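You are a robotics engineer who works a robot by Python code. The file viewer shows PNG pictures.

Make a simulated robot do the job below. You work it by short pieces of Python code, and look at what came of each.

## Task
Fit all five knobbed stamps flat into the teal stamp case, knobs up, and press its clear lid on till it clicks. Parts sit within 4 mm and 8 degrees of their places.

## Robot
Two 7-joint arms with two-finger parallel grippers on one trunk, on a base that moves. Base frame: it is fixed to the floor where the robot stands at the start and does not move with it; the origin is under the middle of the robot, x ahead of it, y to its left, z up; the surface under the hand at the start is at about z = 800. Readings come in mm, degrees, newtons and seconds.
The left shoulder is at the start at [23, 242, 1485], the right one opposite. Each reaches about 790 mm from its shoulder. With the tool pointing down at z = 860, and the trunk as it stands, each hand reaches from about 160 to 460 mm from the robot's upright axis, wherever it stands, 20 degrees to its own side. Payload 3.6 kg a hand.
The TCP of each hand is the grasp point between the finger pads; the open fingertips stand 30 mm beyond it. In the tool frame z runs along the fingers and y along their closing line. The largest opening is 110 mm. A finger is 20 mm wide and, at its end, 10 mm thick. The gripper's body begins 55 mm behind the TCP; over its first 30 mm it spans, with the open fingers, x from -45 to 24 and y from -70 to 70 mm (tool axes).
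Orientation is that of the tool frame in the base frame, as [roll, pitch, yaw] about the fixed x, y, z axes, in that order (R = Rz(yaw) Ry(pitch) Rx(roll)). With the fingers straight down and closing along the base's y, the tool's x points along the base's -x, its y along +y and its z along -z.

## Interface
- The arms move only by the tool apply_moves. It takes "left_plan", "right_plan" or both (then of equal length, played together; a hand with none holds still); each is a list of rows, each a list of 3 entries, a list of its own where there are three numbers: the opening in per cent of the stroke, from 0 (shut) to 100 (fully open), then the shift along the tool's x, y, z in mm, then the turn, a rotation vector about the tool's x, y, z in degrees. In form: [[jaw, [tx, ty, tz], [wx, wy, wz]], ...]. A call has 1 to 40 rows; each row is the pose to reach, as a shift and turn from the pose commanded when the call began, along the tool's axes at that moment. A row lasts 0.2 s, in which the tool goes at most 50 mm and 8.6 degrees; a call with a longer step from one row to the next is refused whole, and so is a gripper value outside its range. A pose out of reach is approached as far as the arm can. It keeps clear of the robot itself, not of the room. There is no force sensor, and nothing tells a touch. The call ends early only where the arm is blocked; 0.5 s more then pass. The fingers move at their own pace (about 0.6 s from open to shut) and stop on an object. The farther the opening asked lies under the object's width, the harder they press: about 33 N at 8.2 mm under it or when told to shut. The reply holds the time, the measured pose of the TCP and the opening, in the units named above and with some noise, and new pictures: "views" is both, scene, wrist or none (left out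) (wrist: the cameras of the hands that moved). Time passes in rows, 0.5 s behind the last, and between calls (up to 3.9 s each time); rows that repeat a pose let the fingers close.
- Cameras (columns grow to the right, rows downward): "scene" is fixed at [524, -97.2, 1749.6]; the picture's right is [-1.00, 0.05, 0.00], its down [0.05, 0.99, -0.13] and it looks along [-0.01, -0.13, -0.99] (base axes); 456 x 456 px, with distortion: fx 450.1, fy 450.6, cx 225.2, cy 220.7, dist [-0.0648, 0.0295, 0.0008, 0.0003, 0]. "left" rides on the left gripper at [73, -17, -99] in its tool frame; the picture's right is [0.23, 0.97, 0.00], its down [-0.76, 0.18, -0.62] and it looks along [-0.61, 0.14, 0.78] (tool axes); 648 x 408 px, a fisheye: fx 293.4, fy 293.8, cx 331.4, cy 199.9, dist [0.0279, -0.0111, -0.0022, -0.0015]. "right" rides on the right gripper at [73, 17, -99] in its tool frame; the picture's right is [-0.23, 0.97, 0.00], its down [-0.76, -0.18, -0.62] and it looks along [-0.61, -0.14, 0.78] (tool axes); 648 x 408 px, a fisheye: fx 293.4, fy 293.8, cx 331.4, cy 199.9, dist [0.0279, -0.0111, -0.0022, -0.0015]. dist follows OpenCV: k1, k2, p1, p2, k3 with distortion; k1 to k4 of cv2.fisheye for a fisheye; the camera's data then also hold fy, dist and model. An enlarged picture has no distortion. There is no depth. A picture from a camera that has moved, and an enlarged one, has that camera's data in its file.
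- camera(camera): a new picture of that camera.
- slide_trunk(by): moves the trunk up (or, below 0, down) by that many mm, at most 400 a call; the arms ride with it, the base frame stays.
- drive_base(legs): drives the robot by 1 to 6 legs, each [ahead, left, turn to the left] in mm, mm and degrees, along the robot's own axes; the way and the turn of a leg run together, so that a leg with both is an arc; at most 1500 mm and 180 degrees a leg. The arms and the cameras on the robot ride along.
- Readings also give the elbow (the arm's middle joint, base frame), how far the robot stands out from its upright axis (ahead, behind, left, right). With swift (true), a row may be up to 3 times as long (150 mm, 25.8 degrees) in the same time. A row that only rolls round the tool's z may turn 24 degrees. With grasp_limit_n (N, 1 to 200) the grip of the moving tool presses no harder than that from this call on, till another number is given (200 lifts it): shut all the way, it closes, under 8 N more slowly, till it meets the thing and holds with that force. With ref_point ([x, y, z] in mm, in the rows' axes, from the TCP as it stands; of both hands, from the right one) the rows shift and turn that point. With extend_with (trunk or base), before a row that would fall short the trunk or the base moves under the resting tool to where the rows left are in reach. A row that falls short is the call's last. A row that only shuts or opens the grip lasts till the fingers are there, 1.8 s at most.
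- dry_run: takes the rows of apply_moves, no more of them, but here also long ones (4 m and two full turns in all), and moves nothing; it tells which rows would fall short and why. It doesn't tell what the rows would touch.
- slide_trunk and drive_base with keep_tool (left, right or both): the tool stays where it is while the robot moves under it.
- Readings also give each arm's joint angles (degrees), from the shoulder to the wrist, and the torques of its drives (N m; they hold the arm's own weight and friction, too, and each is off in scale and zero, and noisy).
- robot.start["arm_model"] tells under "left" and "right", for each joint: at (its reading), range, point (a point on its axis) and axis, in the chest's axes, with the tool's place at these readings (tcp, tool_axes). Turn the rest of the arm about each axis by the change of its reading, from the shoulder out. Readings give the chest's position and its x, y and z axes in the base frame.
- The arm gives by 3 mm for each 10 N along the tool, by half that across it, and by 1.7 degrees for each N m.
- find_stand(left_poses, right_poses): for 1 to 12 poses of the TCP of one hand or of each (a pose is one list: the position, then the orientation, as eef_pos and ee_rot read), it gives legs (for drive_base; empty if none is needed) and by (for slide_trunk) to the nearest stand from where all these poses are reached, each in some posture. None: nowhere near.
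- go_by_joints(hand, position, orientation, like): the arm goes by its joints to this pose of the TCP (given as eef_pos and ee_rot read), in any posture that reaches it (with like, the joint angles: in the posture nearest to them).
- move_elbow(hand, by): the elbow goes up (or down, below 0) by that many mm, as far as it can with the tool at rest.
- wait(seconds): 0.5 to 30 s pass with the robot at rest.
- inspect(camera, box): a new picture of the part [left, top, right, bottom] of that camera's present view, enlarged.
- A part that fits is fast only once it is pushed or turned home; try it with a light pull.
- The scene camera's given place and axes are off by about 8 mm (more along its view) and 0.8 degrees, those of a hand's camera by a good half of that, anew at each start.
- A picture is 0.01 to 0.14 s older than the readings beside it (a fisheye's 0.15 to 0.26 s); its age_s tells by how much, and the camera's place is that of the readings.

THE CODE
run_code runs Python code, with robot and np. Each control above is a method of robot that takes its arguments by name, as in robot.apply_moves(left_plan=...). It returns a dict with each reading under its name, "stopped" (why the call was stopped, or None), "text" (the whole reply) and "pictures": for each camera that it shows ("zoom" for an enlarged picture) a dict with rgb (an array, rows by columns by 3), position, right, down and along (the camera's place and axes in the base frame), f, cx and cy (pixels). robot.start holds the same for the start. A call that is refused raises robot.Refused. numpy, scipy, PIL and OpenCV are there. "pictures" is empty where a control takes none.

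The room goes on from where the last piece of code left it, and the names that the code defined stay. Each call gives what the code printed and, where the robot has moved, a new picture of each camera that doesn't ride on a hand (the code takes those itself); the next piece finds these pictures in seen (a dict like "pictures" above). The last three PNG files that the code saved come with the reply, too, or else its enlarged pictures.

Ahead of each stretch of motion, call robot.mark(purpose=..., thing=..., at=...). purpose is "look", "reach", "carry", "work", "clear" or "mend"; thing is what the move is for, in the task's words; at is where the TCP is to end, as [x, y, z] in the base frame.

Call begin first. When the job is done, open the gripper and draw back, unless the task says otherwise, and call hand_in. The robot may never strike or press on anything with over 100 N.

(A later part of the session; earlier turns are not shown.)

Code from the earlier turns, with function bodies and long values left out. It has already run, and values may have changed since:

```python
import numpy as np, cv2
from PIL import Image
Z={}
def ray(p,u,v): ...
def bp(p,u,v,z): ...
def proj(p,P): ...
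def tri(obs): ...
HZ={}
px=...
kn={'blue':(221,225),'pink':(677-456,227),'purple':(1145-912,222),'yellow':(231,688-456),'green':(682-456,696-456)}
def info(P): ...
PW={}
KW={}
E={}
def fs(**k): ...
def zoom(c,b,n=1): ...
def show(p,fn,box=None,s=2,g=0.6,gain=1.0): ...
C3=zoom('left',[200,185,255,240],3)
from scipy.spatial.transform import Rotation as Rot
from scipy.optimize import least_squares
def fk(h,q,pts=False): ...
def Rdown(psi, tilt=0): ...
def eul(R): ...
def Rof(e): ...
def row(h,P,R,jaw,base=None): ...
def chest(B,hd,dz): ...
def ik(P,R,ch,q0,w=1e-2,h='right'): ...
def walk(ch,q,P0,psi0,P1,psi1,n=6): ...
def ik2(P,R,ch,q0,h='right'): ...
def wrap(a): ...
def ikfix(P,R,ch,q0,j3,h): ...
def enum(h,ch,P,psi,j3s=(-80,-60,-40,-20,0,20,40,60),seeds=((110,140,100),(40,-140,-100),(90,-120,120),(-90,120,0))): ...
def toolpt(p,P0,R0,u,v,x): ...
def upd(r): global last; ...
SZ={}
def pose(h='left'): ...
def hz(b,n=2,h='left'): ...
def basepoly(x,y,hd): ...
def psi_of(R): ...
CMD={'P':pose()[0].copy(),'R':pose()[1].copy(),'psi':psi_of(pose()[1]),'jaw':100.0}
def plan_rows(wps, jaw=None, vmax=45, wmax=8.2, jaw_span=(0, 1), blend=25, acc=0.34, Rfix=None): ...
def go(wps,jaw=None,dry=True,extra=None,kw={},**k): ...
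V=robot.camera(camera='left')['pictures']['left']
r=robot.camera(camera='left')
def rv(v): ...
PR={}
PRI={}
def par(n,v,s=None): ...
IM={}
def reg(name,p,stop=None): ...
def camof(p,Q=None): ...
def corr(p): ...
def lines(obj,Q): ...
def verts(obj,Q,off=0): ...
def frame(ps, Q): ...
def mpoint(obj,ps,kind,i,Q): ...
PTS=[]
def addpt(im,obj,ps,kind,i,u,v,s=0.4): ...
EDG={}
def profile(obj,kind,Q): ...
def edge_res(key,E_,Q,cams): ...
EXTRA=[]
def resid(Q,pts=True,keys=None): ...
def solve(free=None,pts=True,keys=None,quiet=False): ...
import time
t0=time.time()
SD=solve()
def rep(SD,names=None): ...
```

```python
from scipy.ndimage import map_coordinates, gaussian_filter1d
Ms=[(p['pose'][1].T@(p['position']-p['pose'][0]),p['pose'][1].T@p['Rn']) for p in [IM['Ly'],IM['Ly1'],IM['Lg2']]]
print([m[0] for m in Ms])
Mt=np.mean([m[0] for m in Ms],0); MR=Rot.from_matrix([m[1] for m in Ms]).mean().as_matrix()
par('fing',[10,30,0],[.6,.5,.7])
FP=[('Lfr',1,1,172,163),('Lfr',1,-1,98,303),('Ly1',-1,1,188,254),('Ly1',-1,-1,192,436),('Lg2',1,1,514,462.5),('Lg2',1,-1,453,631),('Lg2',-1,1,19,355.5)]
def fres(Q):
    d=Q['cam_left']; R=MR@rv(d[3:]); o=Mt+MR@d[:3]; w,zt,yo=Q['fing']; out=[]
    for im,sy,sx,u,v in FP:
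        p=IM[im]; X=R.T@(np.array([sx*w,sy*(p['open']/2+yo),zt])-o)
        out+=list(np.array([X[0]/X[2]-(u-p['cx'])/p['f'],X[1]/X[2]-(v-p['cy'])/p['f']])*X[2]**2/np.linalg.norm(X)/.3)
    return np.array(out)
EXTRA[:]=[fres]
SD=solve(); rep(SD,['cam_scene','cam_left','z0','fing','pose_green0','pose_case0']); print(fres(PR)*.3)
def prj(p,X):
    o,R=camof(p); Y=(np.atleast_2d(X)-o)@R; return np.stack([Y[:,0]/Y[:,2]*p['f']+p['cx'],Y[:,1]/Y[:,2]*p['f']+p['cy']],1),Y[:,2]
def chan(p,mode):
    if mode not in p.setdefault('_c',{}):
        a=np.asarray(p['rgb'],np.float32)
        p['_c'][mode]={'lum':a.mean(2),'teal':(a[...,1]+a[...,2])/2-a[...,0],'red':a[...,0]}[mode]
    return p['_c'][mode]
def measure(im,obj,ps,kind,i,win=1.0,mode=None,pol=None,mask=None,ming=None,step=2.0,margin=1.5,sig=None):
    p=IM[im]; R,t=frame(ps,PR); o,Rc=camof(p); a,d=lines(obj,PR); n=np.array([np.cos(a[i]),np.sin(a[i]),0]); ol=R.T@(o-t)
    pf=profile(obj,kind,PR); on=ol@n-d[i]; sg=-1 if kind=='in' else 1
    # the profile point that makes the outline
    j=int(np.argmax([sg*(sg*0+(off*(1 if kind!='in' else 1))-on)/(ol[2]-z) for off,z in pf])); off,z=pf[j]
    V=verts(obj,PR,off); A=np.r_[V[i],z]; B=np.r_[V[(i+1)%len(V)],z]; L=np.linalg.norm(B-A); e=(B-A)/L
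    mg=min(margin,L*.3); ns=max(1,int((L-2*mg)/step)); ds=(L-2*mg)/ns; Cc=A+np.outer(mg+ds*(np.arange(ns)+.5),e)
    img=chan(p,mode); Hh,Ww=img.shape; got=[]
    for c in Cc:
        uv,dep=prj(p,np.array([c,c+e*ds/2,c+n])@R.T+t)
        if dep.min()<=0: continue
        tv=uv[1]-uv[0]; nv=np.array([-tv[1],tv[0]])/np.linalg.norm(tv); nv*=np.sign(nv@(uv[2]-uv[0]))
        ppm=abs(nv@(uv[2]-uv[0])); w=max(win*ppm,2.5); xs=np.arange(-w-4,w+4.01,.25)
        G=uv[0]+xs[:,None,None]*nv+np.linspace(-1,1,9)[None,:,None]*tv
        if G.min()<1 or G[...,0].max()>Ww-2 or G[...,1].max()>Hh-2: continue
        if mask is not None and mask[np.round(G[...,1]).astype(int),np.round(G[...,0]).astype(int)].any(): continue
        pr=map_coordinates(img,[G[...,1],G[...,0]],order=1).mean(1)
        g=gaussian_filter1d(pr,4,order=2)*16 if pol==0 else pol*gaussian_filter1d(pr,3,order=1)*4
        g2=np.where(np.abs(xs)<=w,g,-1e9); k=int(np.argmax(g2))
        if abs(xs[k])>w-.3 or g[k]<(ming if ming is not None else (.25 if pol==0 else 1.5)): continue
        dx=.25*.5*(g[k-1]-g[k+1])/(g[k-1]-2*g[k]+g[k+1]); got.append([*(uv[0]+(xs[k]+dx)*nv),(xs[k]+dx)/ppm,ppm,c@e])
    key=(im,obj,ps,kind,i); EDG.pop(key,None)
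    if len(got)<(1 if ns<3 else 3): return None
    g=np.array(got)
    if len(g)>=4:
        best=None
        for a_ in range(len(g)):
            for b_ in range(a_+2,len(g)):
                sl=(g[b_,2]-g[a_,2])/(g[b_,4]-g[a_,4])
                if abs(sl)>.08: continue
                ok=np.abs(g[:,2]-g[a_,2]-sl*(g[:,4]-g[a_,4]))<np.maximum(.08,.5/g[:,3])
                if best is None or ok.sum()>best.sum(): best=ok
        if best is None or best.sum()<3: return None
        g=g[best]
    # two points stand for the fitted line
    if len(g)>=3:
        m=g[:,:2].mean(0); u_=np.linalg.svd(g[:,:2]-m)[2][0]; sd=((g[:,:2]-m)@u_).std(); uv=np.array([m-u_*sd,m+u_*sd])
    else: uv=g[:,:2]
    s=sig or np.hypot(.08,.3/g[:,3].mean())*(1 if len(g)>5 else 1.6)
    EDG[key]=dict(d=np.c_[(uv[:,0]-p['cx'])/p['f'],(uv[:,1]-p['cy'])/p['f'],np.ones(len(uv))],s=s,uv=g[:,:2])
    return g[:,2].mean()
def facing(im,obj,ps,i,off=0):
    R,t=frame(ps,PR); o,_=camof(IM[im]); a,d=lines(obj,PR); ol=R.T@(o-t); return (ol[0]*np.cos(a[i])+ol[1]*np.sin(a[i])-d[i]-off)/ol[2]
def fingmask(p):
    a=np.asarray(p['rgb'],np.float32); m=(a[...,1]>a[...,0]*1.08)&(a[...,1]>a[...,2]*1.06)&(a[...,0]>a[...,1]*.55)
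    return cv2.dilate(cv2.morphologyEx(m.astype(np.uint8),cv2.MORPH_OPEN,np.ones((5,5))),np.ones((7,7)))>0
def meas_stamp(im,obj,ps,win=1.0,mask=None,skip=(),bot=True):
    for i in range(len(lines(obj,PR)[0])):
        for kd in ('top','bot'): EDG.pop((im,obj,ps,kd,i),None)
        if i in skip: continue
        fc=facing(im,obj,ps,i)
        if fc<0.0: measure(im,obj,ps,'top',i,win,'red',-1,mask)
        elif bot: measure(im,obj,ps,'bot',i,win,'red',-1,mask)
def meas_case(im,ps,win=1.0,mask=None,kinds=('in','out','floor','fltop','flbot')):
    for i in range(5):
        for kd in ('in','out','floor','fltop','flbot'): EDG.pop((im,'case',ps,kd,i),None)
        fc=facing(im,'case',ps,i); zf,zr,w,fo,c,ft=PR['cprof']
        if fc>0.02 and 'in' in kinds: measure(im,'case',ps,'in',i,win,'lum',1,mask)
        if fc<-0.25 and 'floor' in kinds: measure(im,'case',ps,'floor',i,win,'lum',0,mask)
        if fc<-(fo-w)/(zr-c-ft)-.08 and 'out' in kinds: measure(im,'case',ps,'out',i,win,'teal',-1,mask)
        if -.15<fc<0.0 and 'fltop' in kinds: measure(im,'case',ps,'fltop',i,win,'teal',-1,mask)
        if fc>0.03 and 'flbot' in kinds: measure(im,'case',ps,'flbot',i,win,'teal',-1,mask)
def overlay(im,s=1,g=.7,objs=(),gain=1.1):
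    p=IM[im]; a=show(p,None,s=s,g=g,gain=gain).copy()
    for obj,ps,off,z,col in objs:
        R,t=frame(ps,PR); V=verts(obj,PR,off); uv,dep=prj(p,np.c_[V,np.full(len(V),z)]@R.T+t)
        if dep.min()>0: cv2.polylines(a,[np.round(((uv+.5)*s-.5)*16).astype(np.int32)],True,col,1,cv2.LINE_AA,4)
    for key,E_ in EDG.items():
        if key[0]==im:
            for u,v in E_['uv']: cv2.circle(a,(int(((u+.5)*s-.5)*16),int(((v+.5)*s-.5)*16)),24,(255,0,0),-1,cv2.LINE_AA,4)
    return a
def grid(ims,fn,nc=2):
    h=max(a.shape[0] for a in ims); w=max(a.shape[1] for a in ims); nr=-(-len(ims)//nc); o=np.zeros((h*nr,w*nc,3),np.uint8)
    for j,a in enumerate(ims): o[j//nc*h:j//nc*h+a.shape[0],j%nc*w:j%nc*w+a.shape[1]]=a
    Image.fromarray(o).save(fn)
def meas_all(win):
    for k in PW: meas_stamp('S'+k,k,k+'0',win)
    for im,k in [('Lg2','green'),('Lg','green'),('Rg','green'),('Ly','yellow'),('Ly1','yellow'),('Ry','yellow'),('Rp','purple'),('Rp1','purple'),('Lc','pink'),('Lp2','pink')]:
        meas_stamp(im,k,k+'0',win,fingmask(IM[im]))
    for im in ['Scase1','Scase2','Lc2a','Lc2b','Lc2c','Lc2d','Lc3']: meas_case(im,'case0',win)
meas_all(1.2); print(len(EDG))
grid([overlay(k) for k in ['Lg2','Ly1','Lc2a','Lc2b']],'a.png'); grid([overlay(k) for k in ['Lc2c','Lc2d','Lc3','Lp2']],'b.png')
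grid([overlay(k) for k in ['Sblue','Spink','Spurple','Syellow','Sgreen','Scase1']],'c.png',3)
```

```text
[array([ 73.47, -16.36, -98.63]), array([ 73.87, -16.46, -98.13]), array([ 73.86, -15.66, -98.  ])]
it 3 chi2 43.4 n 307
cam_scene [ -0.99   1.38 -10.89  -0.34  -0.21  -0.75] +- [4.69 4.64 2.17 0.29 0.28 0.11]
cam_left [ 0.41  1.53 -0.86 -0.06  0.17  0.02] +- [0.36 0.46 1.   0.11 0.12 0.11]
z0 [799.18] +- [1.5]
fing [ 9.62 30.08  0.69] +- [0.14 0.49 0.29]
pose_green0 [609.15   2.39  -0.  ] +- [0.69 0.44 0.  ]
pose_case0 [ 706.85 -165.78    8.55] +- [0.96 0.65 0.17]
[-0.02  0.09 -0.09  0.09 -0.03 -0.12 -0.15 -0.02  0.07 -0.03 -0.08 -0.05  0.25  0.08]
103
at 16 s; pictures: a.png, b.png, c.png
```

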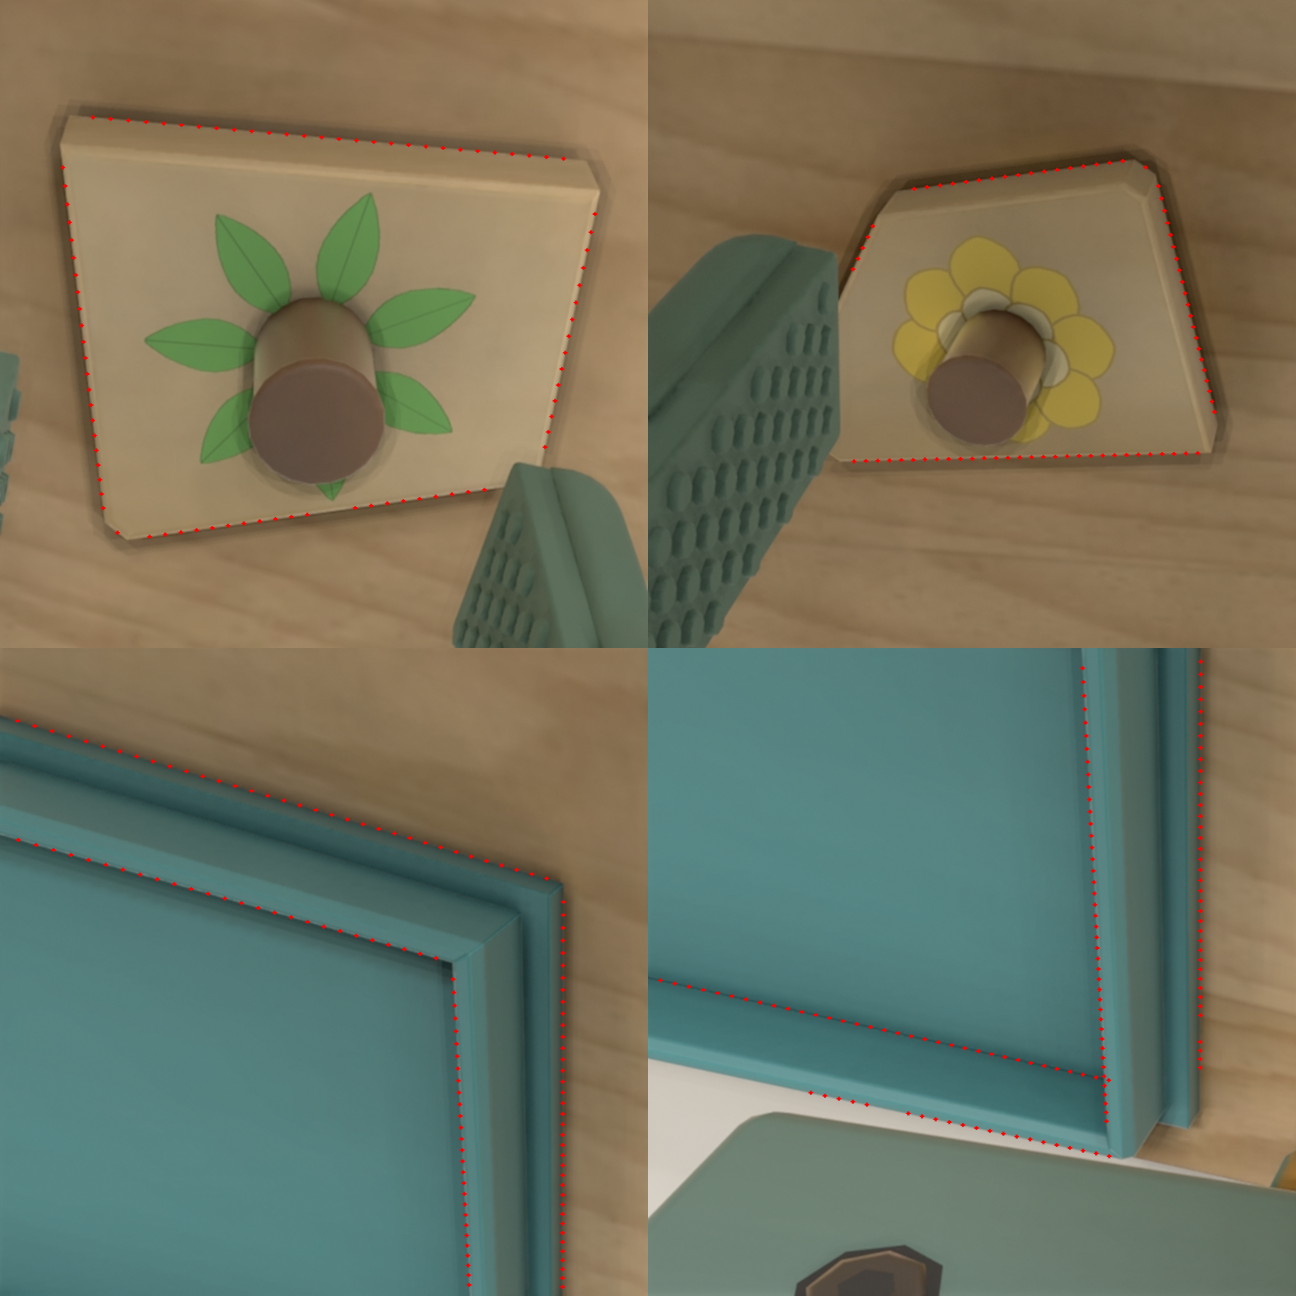

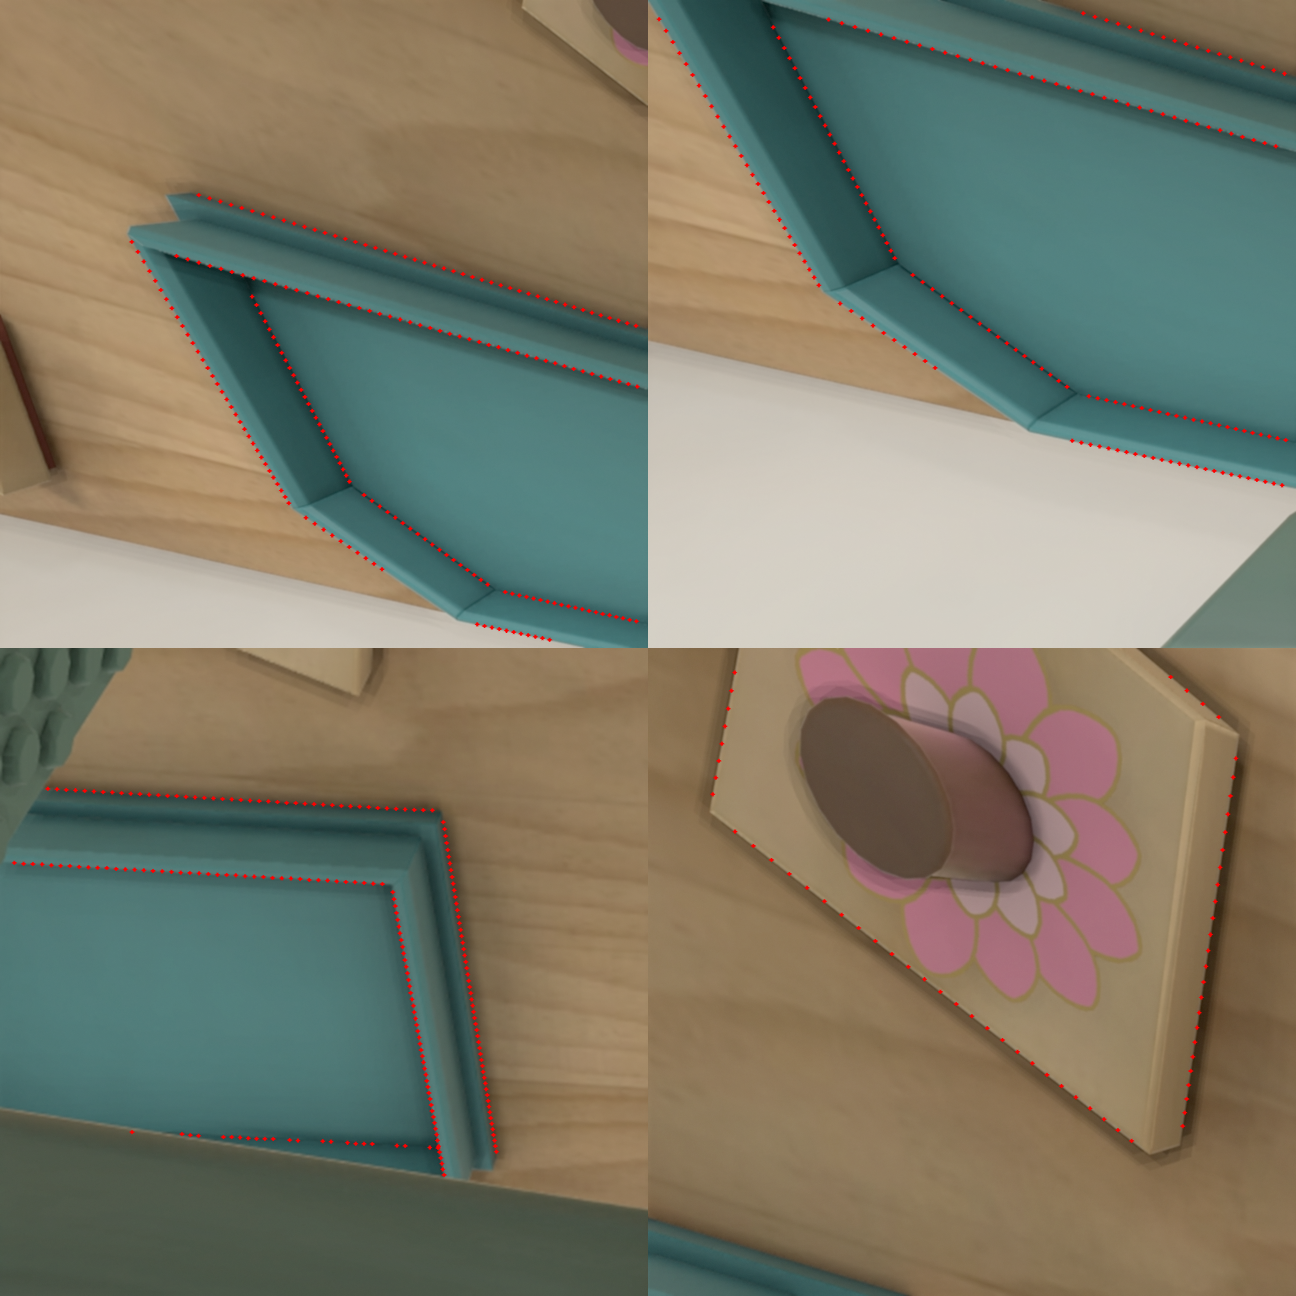

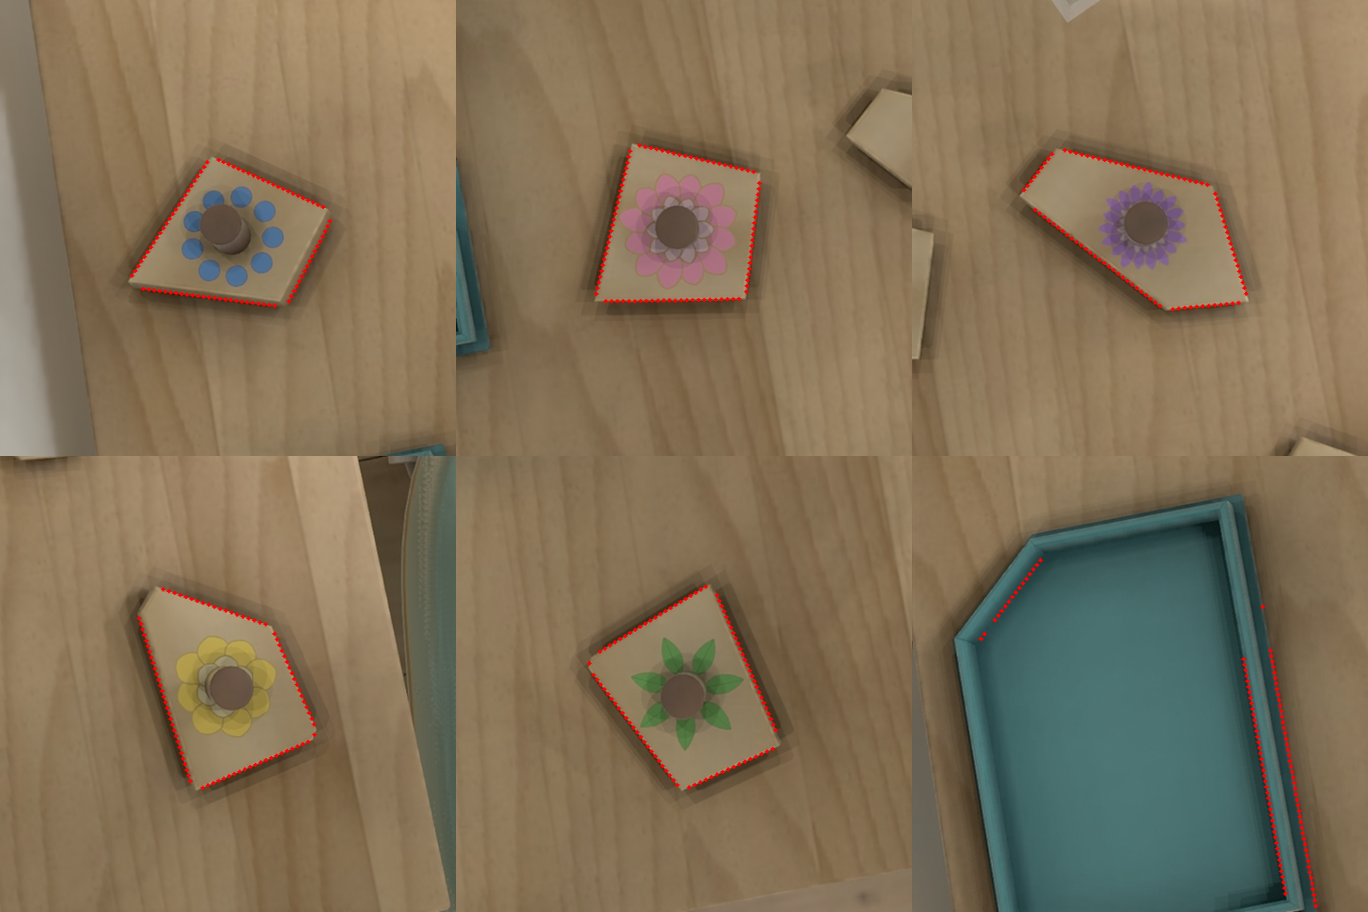

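```python
PTS[:]=[p_[:-1]+(p_[-1]*(1 if p_[3]=='knob' else 2.5),) for p_ in PTS]
for k in ['ang_green','ang_yellow']: pass
SD=solve(); 
def meas_case(im,ps,win=1.0,mask=None,kinds=('in','out','floor','fltop','flbot')):
    for i in range(5):
        for kd in ('in','out','floor','fltop','flbot'): EDG.pop((im,'case',ps,kd,i),None)
        fc=facing(im,'case',ps,i); zf,zr,w,fo,c,ft=PR['cprof']
        if fc>0.0 and 'in' in kinds: measure(im,'case',ps,'in',i,win,'lum',1,mask,ming=.8)
        if fc<-0.28 and 'floor' in kinds: measure(im,'case',ps,'floor',i,win,'lum',0,mask)
        if fc<-(fo-w)/(zr-c-ft)-.08 and 'out' in kinds: measure(im,'case',ps,'out',i,win,'teal',-1,mask,ming=.8,sig=.15)
        if -.27<fc<0.0 and 'fltop' in kinds: measure(im,'case',ps,'fltop',i,win,'teal',-1,mask,ming=.8,sig=.2)
        if fc>0.0 and 'flbot' in kinds: measure(im,'case',ps,'flbot',i,win,'teal',-1,mask,ming=.8,sig=.2)
meas_all(.8); SD=solve(); rep(SD)
def bad(th=2.5,keys=None):
    keys=keys or list(EDG)
    for k,r_ in zip(keys,resid(PR,False,keys)):
        if np.abs(r_).max()>th: print(k,r_*EDG[k]['s'])
bad()
grid([overlay(k,2) for k in ['Scase1','Scase2']],'a.png')
```

```text
it 3 chi2 84.0 n 505
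it 2 chi2 78.2 n 515
cam_scene [  1.39   6.37 -11.81  -0.02  -0.34  -0.76] +- [3.04 3.22 1.44 0.2  0.18 0.09]
cam_left [ 0.45  1.74 -0.71  0.03  0.17 -0.08] +- [0.25 0.4  0.99 0.07 0.08 0.09]
cam_right [-1.5  -1.27 -6.8  -0.22 -0.03 -0.31] +- [0.8  0.9  1.25 0.1  0.11 0.11]
stop_L0 [-0.01  0.21  0.09  0.06 -0.08  0.01] +- [0.26 0.25 0.28 0.06 0.06 0.05]
stop_R0 [-0.04 -0.01  0.02 -0.01 -0.01  0.01] +- [0.3  0.3  0.3  0.08 0.08 0.08]
stop_L1 [ 0.23 -0.03 -0.14  0.   -0.01  0.01] +- [0.24 0.24 0.26 0.07 0.07 0.07]
stop_R1 [0. 0. 0. 0. 0. 0.] +- [0.3  0.3  0.3  0.08 0.08 0.08]
stop_L2 [-0.19 -0.21  0.03 -0.09  0.08  0.04] +- [0.28 0.28 0.26 0.06 0.06 0.06]
z0 [798.73] +- [1.05]
zs [13.2] +- [0.29]
zb [3.07] +- [0.3]
zk [31.68] +- [0.43]
rk [7.4] +- [1.]
ang_blue [243.23 152.1   80.41 -33.8 ] +- [0.44 0.61 0.39 0.4 ]
dist_blue [23.99 26.28 21.18 23.7 ] +- [0.33 0.34 0.34 0.37]
pose_blue0 [ 738.46 -328.79    0.  ] +- [0.96 0.76 0.  ]
ang_pink [254.91 171.24  88.94 -14.97] +- [0.34 0.33 0.21 0.22]
dist_pink [25.74 25.34 24.27 23.61] +- [0.26 0.29 0.26 0.29]
pose_pink0 [ 571.41 -136.96    0.  ] +- [0.68 0.43 0.  ]
ang_purple [254.28 194.37  93.3   50.19 -39.85] +- [0.26 0.34 0.49 0.24 0.66]
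dist_purple [19.73 27.88 29.56 17.83 40.89] +- [0.27 0.29 0.31 0.28 0.27]
pose_purple0 [ 469.09 -155.58    0.  ] +- [0.66 0.42 0.  ]
ang_yellow [249.06 200.72 159.18 110.85  14.68 -33.09] +- [0.25 0.24 7.09 0.21 0.17 1.93]
dist_yellow [25.04 23.56 34.86 28.86 20.38 37.79] +- [0.17 0.19 0.73 0.18 0.2  0.45]
pose_yellow0 [394.71 -44.87   0.  ] +- [0.55 0.33 0.  ]
ang_green [202.25 112.26  36.28  -2.59 -60.75] +- [0.18 0.25 0.21 5.94 0.19]
dist_green [21.74 30.11 22.15 34.21 27.32] +- [0.22 0.17 0.23 0.95 0.17]
pose_green0 [608.85   2.24   0.  ] +- [0.6  0.39 0.  ]
pose_case0 [ 707.65 -165.94    8.98] +- [0.75 0.51 0.1 ]
cdim [ 95.79 139.83  29.07] +- [0.32 0.37 0.18]
cprof [ 5.01 18.4   4.48  7.77  1.22  3.84] +- [0.27 0.39 0.3  0.1  0.36 0.88]
fing [ 9.6  30.1   0.66] +- [0.14 0.49 0.28]
at 16 s; pictures: a.png
```

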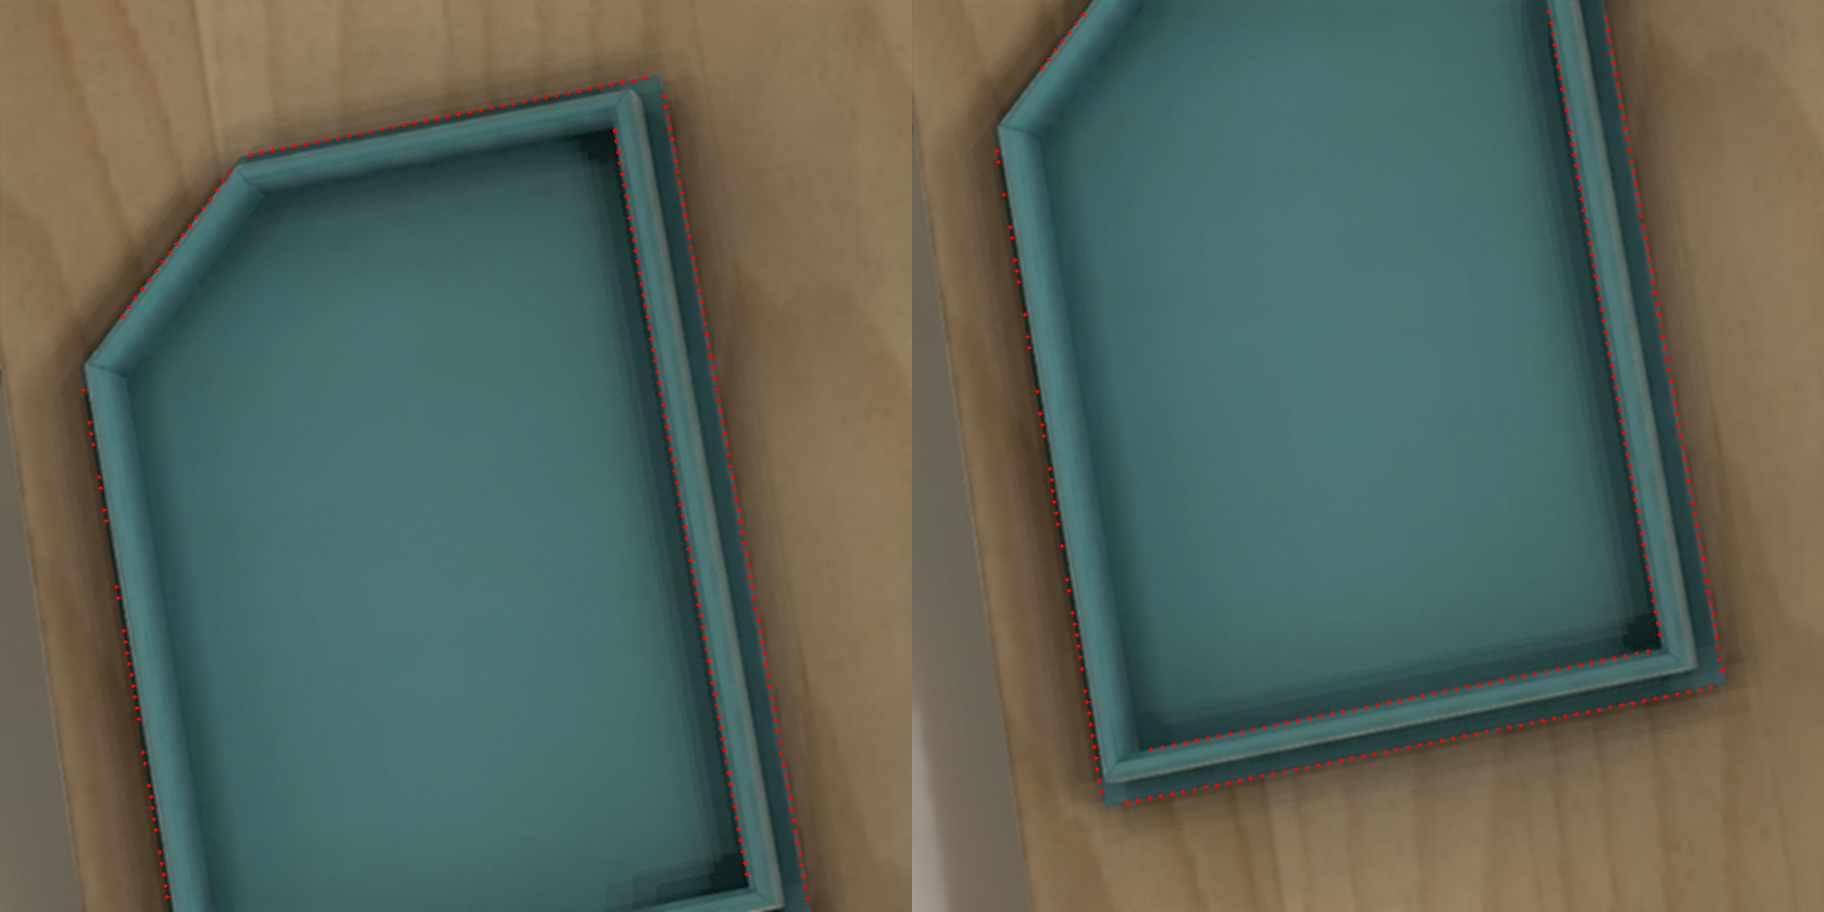

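```python
WALL={'purple':{2:4,3:0,4:1},'blue':{3:1},'green':{0:1,1:2},'pink':{0:3,3:2},'yellow':{4:3,5:4}}
NB=[('purple',0,'blue',2),('purple',1,'yellow',0),('blue',0,'green',4),('blue',1,'yellow',1),('green',2,'pink',2),('pink',1,'yellow',3)]
names=['green','purple','pink','yellow','blue']
def place(obj,v,off=0):
    return verts(obj,PR,off)@rv([0,0,v[2]])[:2,:2].T+v[:2]
def gaps(Lo):
    ca,cd=lines('case',PR); G={}
    for k in Lo:
        V=place(k,Lo[k])
        for i,j in WALL[k].items(): G[(k,'wall%d'%j)]=cd[j]-V[[i,(i+1)%len(V)]]@[np.cos(ca[j]),np.sin(ca[j])]
    for a,i,b,j in NB:
        if a in Lo and b in Lo:
            an,d=lines(a,PR); t=an[i]+np.radians(Lo[a][2]); n=np.array([np.cos(t),np.sin(t)]); V=place(b,Lo[b])
            G[(a,b)]=(V[[j,(j+1)%len(V)]]-Lo[a][:2])@n-d[i]
    return G
def layout():
    x0=np.array([-22,38,-22, -8,-52,-140, 23,43,105, 25,-12,-15, -22,-17,-146, 1,1],float)
    def f(x):
        G=gaps({k:x[3*j:3*j+3] for j,k in enumerate(names)})
        return np.concatenate([(g-(x[15] if 'wall' in k[1] else x[16]))*(.3 if k==('yellow','wall4') else 1) for k,g in G.items()])
    s=least_squares(f,x0); return {k:s.x[3*j:3*j+3] for j,k in enumerate(names)},s.x[15:]
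LAY,gp=layout(); print(LAY,gp)
for k,g in gaps(LAY).items(): print(k,g)
for k in names:
    V=verts(k,PR); M=cv2.moments(V.astype(np.float32)); print(k,'centroid',round(M['m10']/M['m00'],2),round(M['m01']/M['m00'],2),'turn',round(LAY[k][2]+PR['pose_case0'][2],1))
im=np.full((900,700,3),255,np.uint8)
T=lambda V:(np.c_[350-V[:,0]*6,450+V[:,1]*6]).astype(np.int32)
cv2.polylines(im,[T(verts('case',PR))],True,(0,128,128),1)
for k,c in zip(names,[(0,160,0),(130,0,200),(240,100,150),(200,180,0),(0,0,255)]):
    cv2.polylines(im,[T(place(k,LAY[k]))],True,c,1); cv2.circle(im,tuple(T(LAY[k][None,:2])[0].tolist()),42,c,1)
Image.fromarray(im).save('a.png')
# the wall, with the corrected cameras
for k in ['w1','w2']: E[k]['cam']='scene'; reg('E'+k,E[k])
for k,u,v in [('w1',167,4),('w1',230,390),('w2',243,122),('w2',294,452)]: 
    X=bp(corr(E[k]),u,v,0); print('skirt foot',X,'in case frame',(rv([0,0,-PR['pose_case0'][2]])@(X-[*PR['pose_case0'][:2],0]))[:2])
for k,u,v,z in [('w1',145,2,80),('w1',204,394,80),('w2',215,127,80),('w2',266,452,80),('w1',72,419,799),('w2',63,153,799)]: 
    X=bp(corr(E[k]),u,v,z); print('wall/table',X,'in case frame',(rv([0,0,-PR['pose_case0'][2]])@(X-[*PR['pose_case0'][:2],0]))[:2])
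```

```text
{'green': array([-25.54,  39.12, -22.25]), 'purple': array([  -6.35,  -51.45, -140.01]), 'pink': array([ 21.54,  45.72, 105.02]), 'yellow': array([ 26.92,  -9.08, -14.7 ]), 'blue': array([ -23.61,  -13.3 , -146.14])} [0.63 0.89]
('green', 'wall1') [0.61 0.62]
('green', 'wall2') [0.69 0.69]
('purple', 'wall4') [0.29 1.15]
('purple', 'wall0') [0.71 0.51]
('purple', 'wall1') [0.7  0.65]
('pink', 'wall3') [0.58 0.64]
('pink', 'wall2') [0.61 0.56]
('yellow', 'wall3') [0.59 0.61]
('yellow', 'wall4') [-0.12  0.4 ]
('blue', 'wall1') [0.62 0.56]
('purple', 'blue') [0.95 0.95]
('purple', 'yellow') [0.89 0.89]
('blue', 'green') [0.92 0.99]
('blue', 'yellow') [0.86 0.82]
('green', 'pink') [0.84 0.9 ]
('pink', 'yellow') [0.81 0.9 ]
green centroid -0.02 -0.03 turn -13.3
purple centroid -0.02 0.09 turn -131.0
pink centroid 0.2 -0.08 turn 114.0
yellow centroid 0.07 -0.03 turn -5.7
blue centroid 0.3 -0.36 turn -137.2
skirt foot [  950.37 -1289.85     0.  ] in case frame [   64.33 -1148.02]
skirt foot [ 877.26 -786.12    0.  ] in case frame [  70.74 -639.06]
skirt foot [727.36 225.03   0.  ] in case frame [ 80.49 383.11]
skirt foot [681.43 562.6    0.  ] in case frame [ 87.82 723.71]
wall/table [  957.1 -1238.9    80. ] in case frame [   78.92 -1098.74]
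wall/table [ 891.05 -750.82   80.  ] in case frame [  89.86 -606.34]
wall/table [746.99 214.69  80.  ] in case frame [ 98.27 369.82]
wall/table [702.31 531.99  80.  ] in case frame [103.67 690.21]
wall/table [ 820.23 -454.05  799.  ] in case frame [  66.24 -302.15]
wall/table [740.8   96.19 799.  ] in case frame [ 73.66 253.75]
at 16 s; pictures: a.png
```

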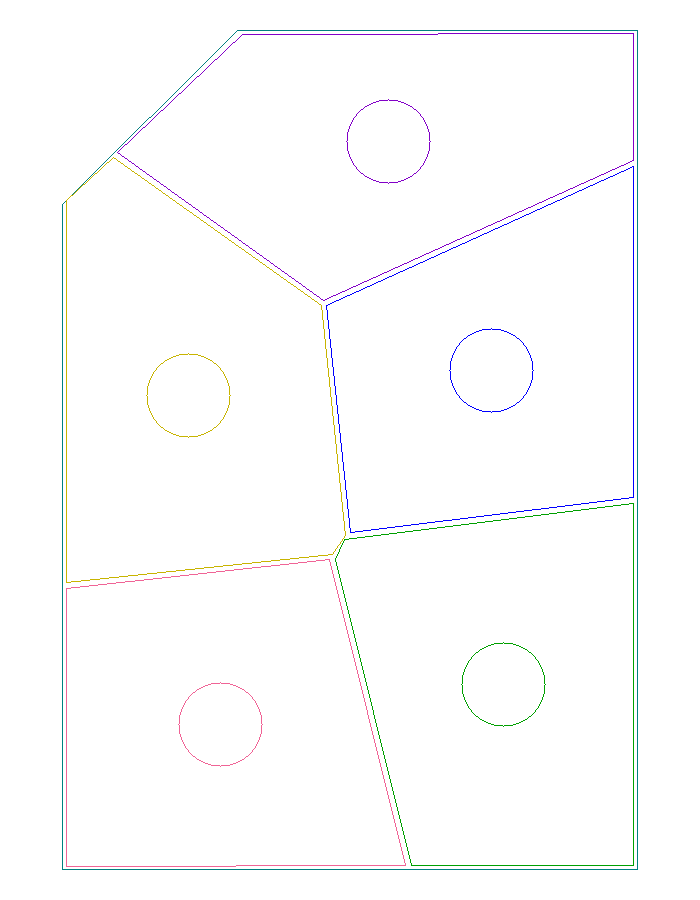

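```python
par('cdim',[95.8,139.8,29,29],[3,3,3,3])
def lines(obj,Q):
    if obj=='case':
        W,L,c1,c2=Q['cdim']; a=np.arctan2(-c1,c2); d=(W/2-c1)*np.cos(a)-L/2*np.sin(a)
        return np.r_[np.radians([-90,180,90,0]),a],np.array([L/2,W/2,L/2,W/2,d])
    return np.radians(Q['ang_'+obj]),Q['dist_'+obj]
def cres(Q):
    out=[]
    for k in names:
        V=verts(k,Q); V2=np.roll(V,-1,0); cr=V[:,0]*V2[:,1]-V[:,1]*V2[:,0]; out+=list(((V+V2)*cr[:,None]).sum(0)/(3*cr.sum())/.1)
    # stamps are cut from the case's outline: their wall edges meet at its angles
    ca=np.degrees(lines('case',Q)[0])
    for k,w in WALL.items():
        it=list(w.items())
        for (i,j),(i2,j2) in zip(it,it[1:]): out.append(wrap(Q['ang_'+k][i]-Q['ang_'+k][i2]-ca[j]+ca[j2])/.1)
    return np.array(out)
EXTRA[:]=[fres,cres]
SD=solve(); meas_all(.7); SD=solve(); rep(SD,['cam_left','z0','cdim','cprof','zs','zb','zk','pose_green0','pose_case0']); bad()
LAY,gp=layout(); print(LAY,gp); print({k:g.round(2).tolist() for k,g in gaps(LAY).items()})
for k in ['rh','lh']: reg('E'+k,E[k])
def onplane(p,u,v,y):
    o,d=ray(corr(p),u,v); return o+d*(y-o[1])/d[1]
print('R upper',onplane(E['rh'],65,228,-359.1)-[366.4,-359.1,1098.9],'lower',onplane(E['rh'],54,262,-359.1)-[366.4,-359.1,1098.9])
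print('L upper',onplane(E['lh'],73,270,13.3)-[348.7,13.3,1133.8],'lower',onplane(E['lh'],53,258,13.3)-[348.7,13.3,1133.8])
grid([show(E['rh'],None,(20,120,240,340),3,g=.7),show(E['lh'],None,(20,160,240,380),3,g=.7)],'a.png')
```

```text
it 8 chi2 61.0 n 531
it 1 chi2 60.4 n 531
cam_left [ 0.42  1.67 -0.72  0.    0.18 -0.08] +- [0.25 0.4  0.99 0.07 0.08 0.08]
z0 [798.74] +- [1.04]
cdim [ 95.83 139.77  29.99  28.12] +- [0.31 0.36 0.24 0.21]
cprof [ 5.   18.41  4.48  7.78  1.23  3.71] +- [0.27 0.38 0.3  0.1  0.35 0.87]
zs [13.17] +- [0.29]
zb [3.04] +- [0.3]
zk [31.52] +- [0.37]
pose_green0 [608.93   2.27   0.  ] +- [0.58 0.36 0.  ]
pose_case0 [ 707.73 -165.88    8.99] +- [0.75 0.51 0.1 ]
{'green': array([-25.65,  39.23, -22.26]), 'purple': array([  -6.43,  -51.57, -140.14]), 'pink': array([ 21.67,  45.95, 105.01]), 'yellow': array([ 27.07,  -9.25, -14.72]), 'blue': array([ -24.11,  -13.13, -146.2 ])} [0.52 1.03]
{('green', 'wall1'): [0.52, 0.53], ('green', 'wall2'): [0.52, 0.53], ('purple', 'wall4'): [0.54, 0.52], ('purple', 'wall0'): [0.54, 0.49], ('purple', 'wall1'): [0.53, 0.51], ('pink', 'wall3'): [0.53, 0.52], ('pink', 'wall2'): [0.52, 0.51], ('yellow', 'wall3'): [0.49, 0.54], ('yellow', 'wall4'): [0.45, 0.45], ('blue', 'wall1'): [0.5, 0.53], ('purple', 'blue'): [1.05, 1.02], ('purple', 'yellow'): [1.07, 0.98], ('blue', 'green'): [1.0, 1.07], ('blue', 'yellow'): [1.06, 0.99], ('green', 'pink'): [0.99, 1.07], ('pink', 'yellow'): [0.98, 1.06]}
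R upper [46.73  0.   92.57] lower [46.06  0.   56.65]
L upper [41.53 -0.   77.7 ] lower [42.81 -0.   52.79]
at 16 s; pictures: a.png
```

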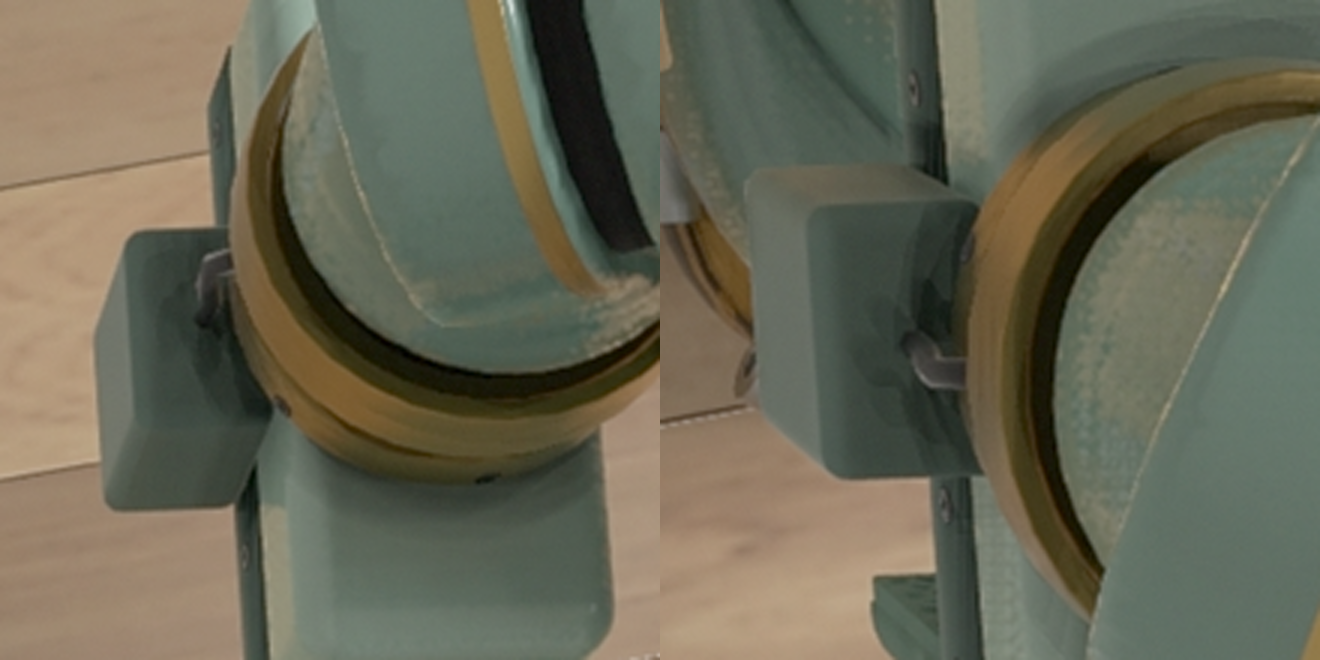

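```python
MT=[]
def tool_from(p):
    R=p['Rn']@MR.T; return p['position']-R@Mt,R
Pt,Rt=tool_from(IM['Lg2']); print('tool',Pt,eul(Rt),pose()[0])
CMD.update(P=Pt.copy(),R=Rt.copy(),psi=psi_of(Rt))
def plan_jaw(rows,jaw,at):
    for r_ in rows[at:]: r_[0]=float(jaw)
    return rows
def go(wps,jaw=None,jaw_at=0,dry=True,extra=None,pre=None,kw={},**k):
    rows,end=plan_rows(wps,None,**k)
    if pre is not None:
        rows=[[float(pre),[0,0,0],[0,0,0]]]+plan_jaw(rows,pre,0); end['jaw']=pre
    if jaw is not None:
        plan_jaw(rows,jaw,jaw_at if isinstance(jaw_at,int) else int(jaw_at*len(rows))); end['jaw']=jaw
    if extra: rows+=[[float(j),rows[-1][1],rows[-1][2]] for j in extra]; end['jaw']=extra[-1]
    if dry:
        d=robot.dry_run(left_plan=rows)['text']
        if 'short' in d: print('NOT MOVED',d); return None
    r=upd(robot.apply_moves(left_plan=rows,**kw))
    CMD.update(end)
    P,R=pose(); print(len(rows),'rows; off cmd',np.round(P-CMD['P'],2).tolist(),np.round(Rot.from_matrix(R@CMD['R'].T).as_rotvec(degrees=True),2).tolist(),'chest',r['chest position'],'elbow',r['left_elbow'])
    if r['stopped']: print(r['text'])
    return r
zg=PR['z0'][0]+47.2
T_=[*PR['pose_green0'][:2],zg]
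robot.mark(purpose='reach',thing='green stamp',at=[float(x) for x in T_])
r=go([([T_[0],T_[1],zg+18],CMD['psi']),(T_,CMD['psi'])],vmax=22,blend=10,extra=[40,0])
HZ['G3']=hz([265,80,415,230],2); reg('G3',HZ['G3'],'L3'); print(tool_from(IM['G3'])[0])
show(HZ['G3'],'a.png',s=2,g=.8);
```

```text
tool [606.28  -6.81 889.77] [ 179.93    0.08 -166.23] [606.6  -7.5 890. ]
t 18.1 stopped None L [608.3, 2.2, 844.8] [179.9, 0.0, -165.8] open 13.5 q [59.3, 83.4, -76.4, 93.1, 105.7, -77.3, 61.4]
7 rows; off cmd [-0.63, -0.07, -1.14] [0.1, 0.02, 0.43] chest [148.4, -424.2, 1196.1] elbow [359.1, 90.2, 1156.3]
[609.21   2.17 845.12]
at 18 s; pictures: scene, a.png
```

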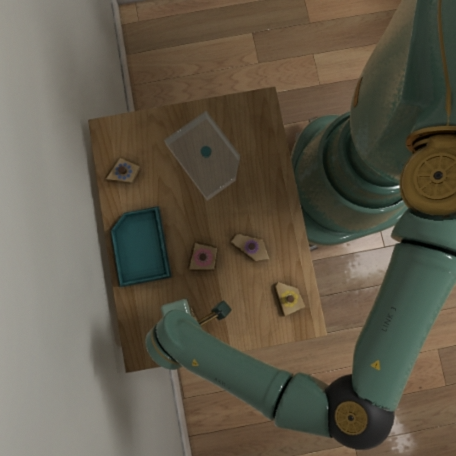

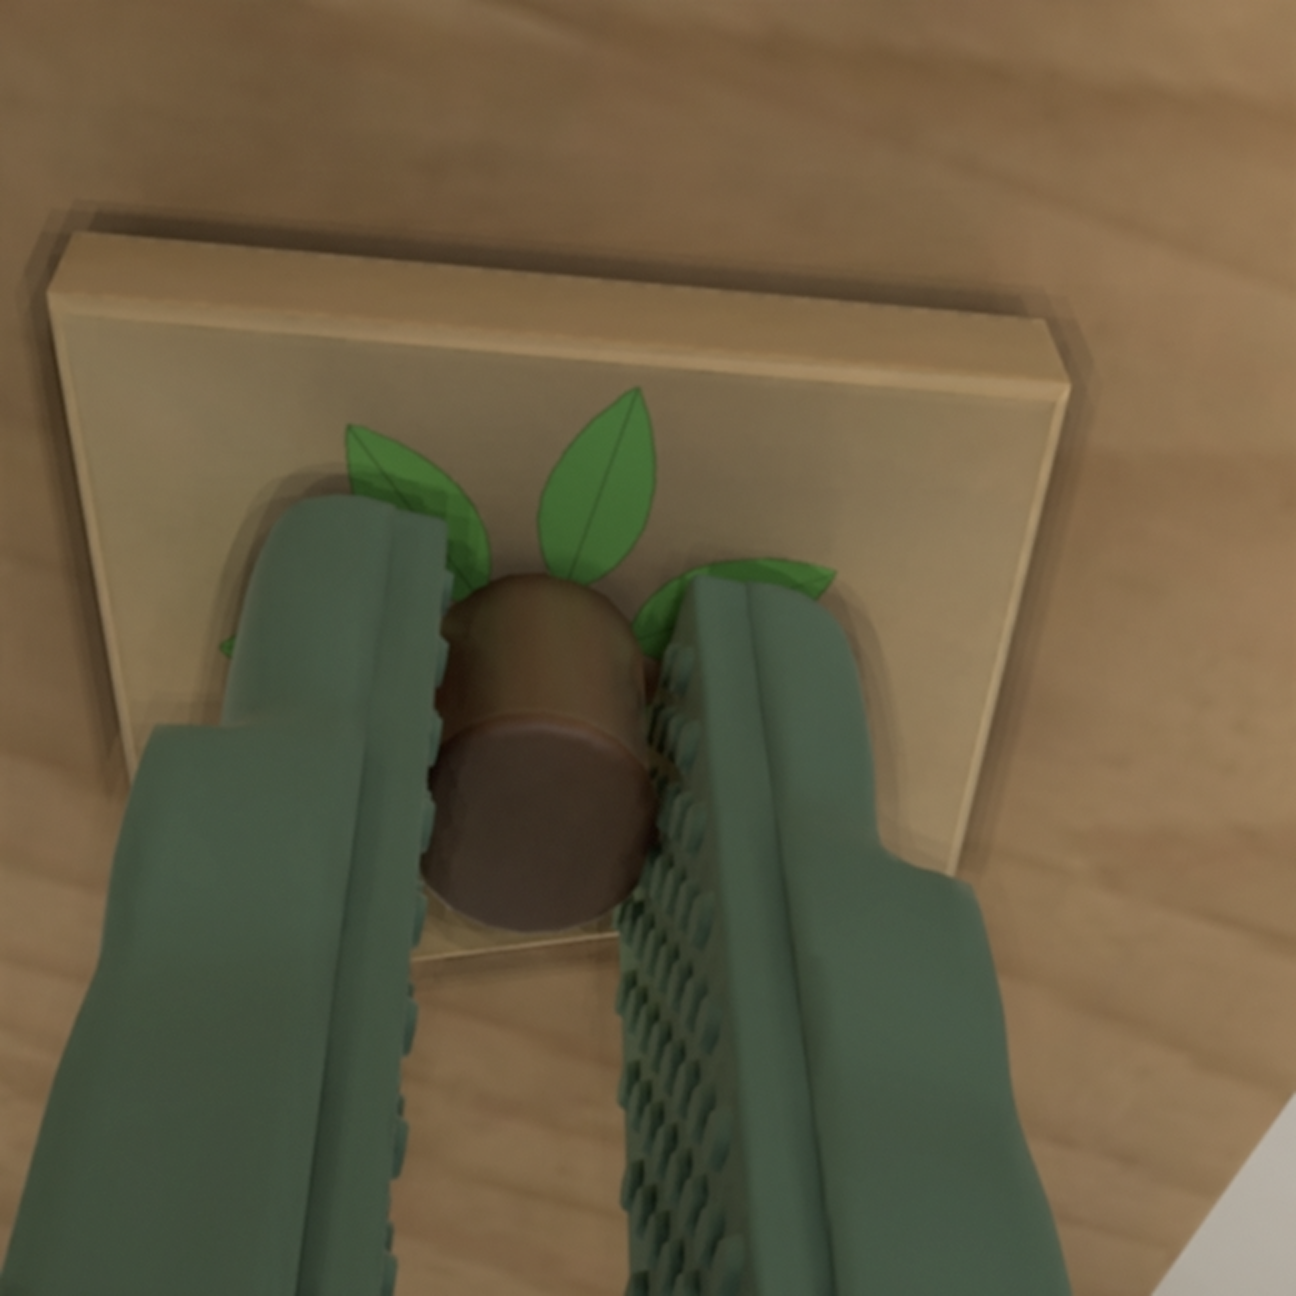

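```python
FL=np.diag([-1.,1,-1])
def toolframe(im,Q):
    o,R=camof(IM[im],Q); d=Q['cam_left']; Rm=MR@rv(d[3:]); om=Mt+MR@d[:3]
    Rt=R@Rm.T; return Rt,o-Rt@om
def frame(ps,Q):
    if ps.startswith('H:'):
        _,nm,im=ps.split(':'); v=Q['hold_'+nm]; Rt,Pt=toolframe(im,Q); A=Rt@FL
        return A@rv([v[4],v[5],0])@rv([0,0,v[2]]),Pt+A@np.array([v[0],v[1],v[3]])
    v=Q['pose_'+ps]
    if len(v)==3: return rv([0,0,v[2]]),np.array([v[0],v[1],Q['z0'][0]+(Q['cprof'][0] if ps.endswith('in') else 0)])
    return rv([v[4],v[5],0])@rv([0,0,v[2]]),np.array([v[0],v[1],v[3]])
def yaw(R): return float(np.degrees(np.arctan2(R[1,0],R[0,0])))
def fit_hold(k,im):
    # the stamp still lies on the table in this picture
    Rt,Pt=toolframe(im,PR); A=Rt@FL; v=PR['pose_'+k+'0']
    par('pose_'+k+'1',[*v],[3,3,3]); 
    for w in (2.0,.6):
        meas_stamp(im,k,k+'1',w,fingmask(IM[im])); keys=[q for q in EDG if q[0]==im]
        solve(['pose_'+k+'1','stop_'+IM[im]['stop']],False,keys,quiet=True)
    bad(2,keys); Rt,Pt=toolframe(im,PR); A=Rt@FL
    R,t=frame(k+'1',PR); x=A.T@(t-Pt); Rl=A.T@R; th=yaw(Rl); w=Rot.from_matrix(Rl@rv([0,0,-th])).as_rotvec(degrees=True)
    par('hold_'+k,[x[0],x[1],th,x[2],w[0],w[1]],[.3,.3,.5,.2,.5,.5])
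    print('moved by grip',PR['pose_'+k+'1']-v,'hold',PR['hold_'+k],'edges',len(keys),'stop',PR['stop_'+IM[im]['stop']])
def target(k,dz,case='case0',v=None):
    v=LAY[k] if v is None else v; c=PR['pose_'+case]; h=PR['hold_'+k]
    xy=c[:2]+rv([0,0,c[2]])[:2,:2]@v[:2]; psi=c[2]+v[2]-h[2]; psi=CMD['psi']+wrap(psi-CMD['psi'])
    return np.r_[xy-rv([0,0,psi])[:2,:2]@h[:2],PR['z0'][0]+dz-h[3]],float(psi)
fit_hold('green','G3')
P1,ps1=target('green',22.5); print(P1,ps1)
P0=CMD['P'].copy()
robot.mark(purpose='carry',thing='green stamp',at=[float(x) for x in target('green',5)[0]])
r=go([(P0+[0,0,38],CMD['psi']),([P1[0],P1[1],P0[2]+38],ps1),(P1,ps1)],vmax=32,blend=22)
V=robot.camera(camera='left')['pictures']['left']; show(V,'a.png',s=2,g=.8);
```

```text
moved by grip [ 0.95  0.03 -0.22] hold [  0.6   -0.15 -14.28 -46.73  -0.14   0.1 ] edges 4 stop [-0.01 -0.    0.34  0.    0.    0.  ]
[ 675.65 -131.    867.96] 1.0118652261214791
t 20.2 stopped None L [675.4, -130.5, 868.5] [180.0, -0.1, -178.8] open 13.5 q [69.7, 63.6, -75.8, 88.2, 106.1, -93.8, 68.5]
8 rows; off cmd [-0.25, 0.5, 0.54] [-0.0, 0.1, 0.19] chest [147.4, -423.9, 1196.6] elbow [439.3, 24.6, 1120.7]
at 20 s; pictures: scene, a.png
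```

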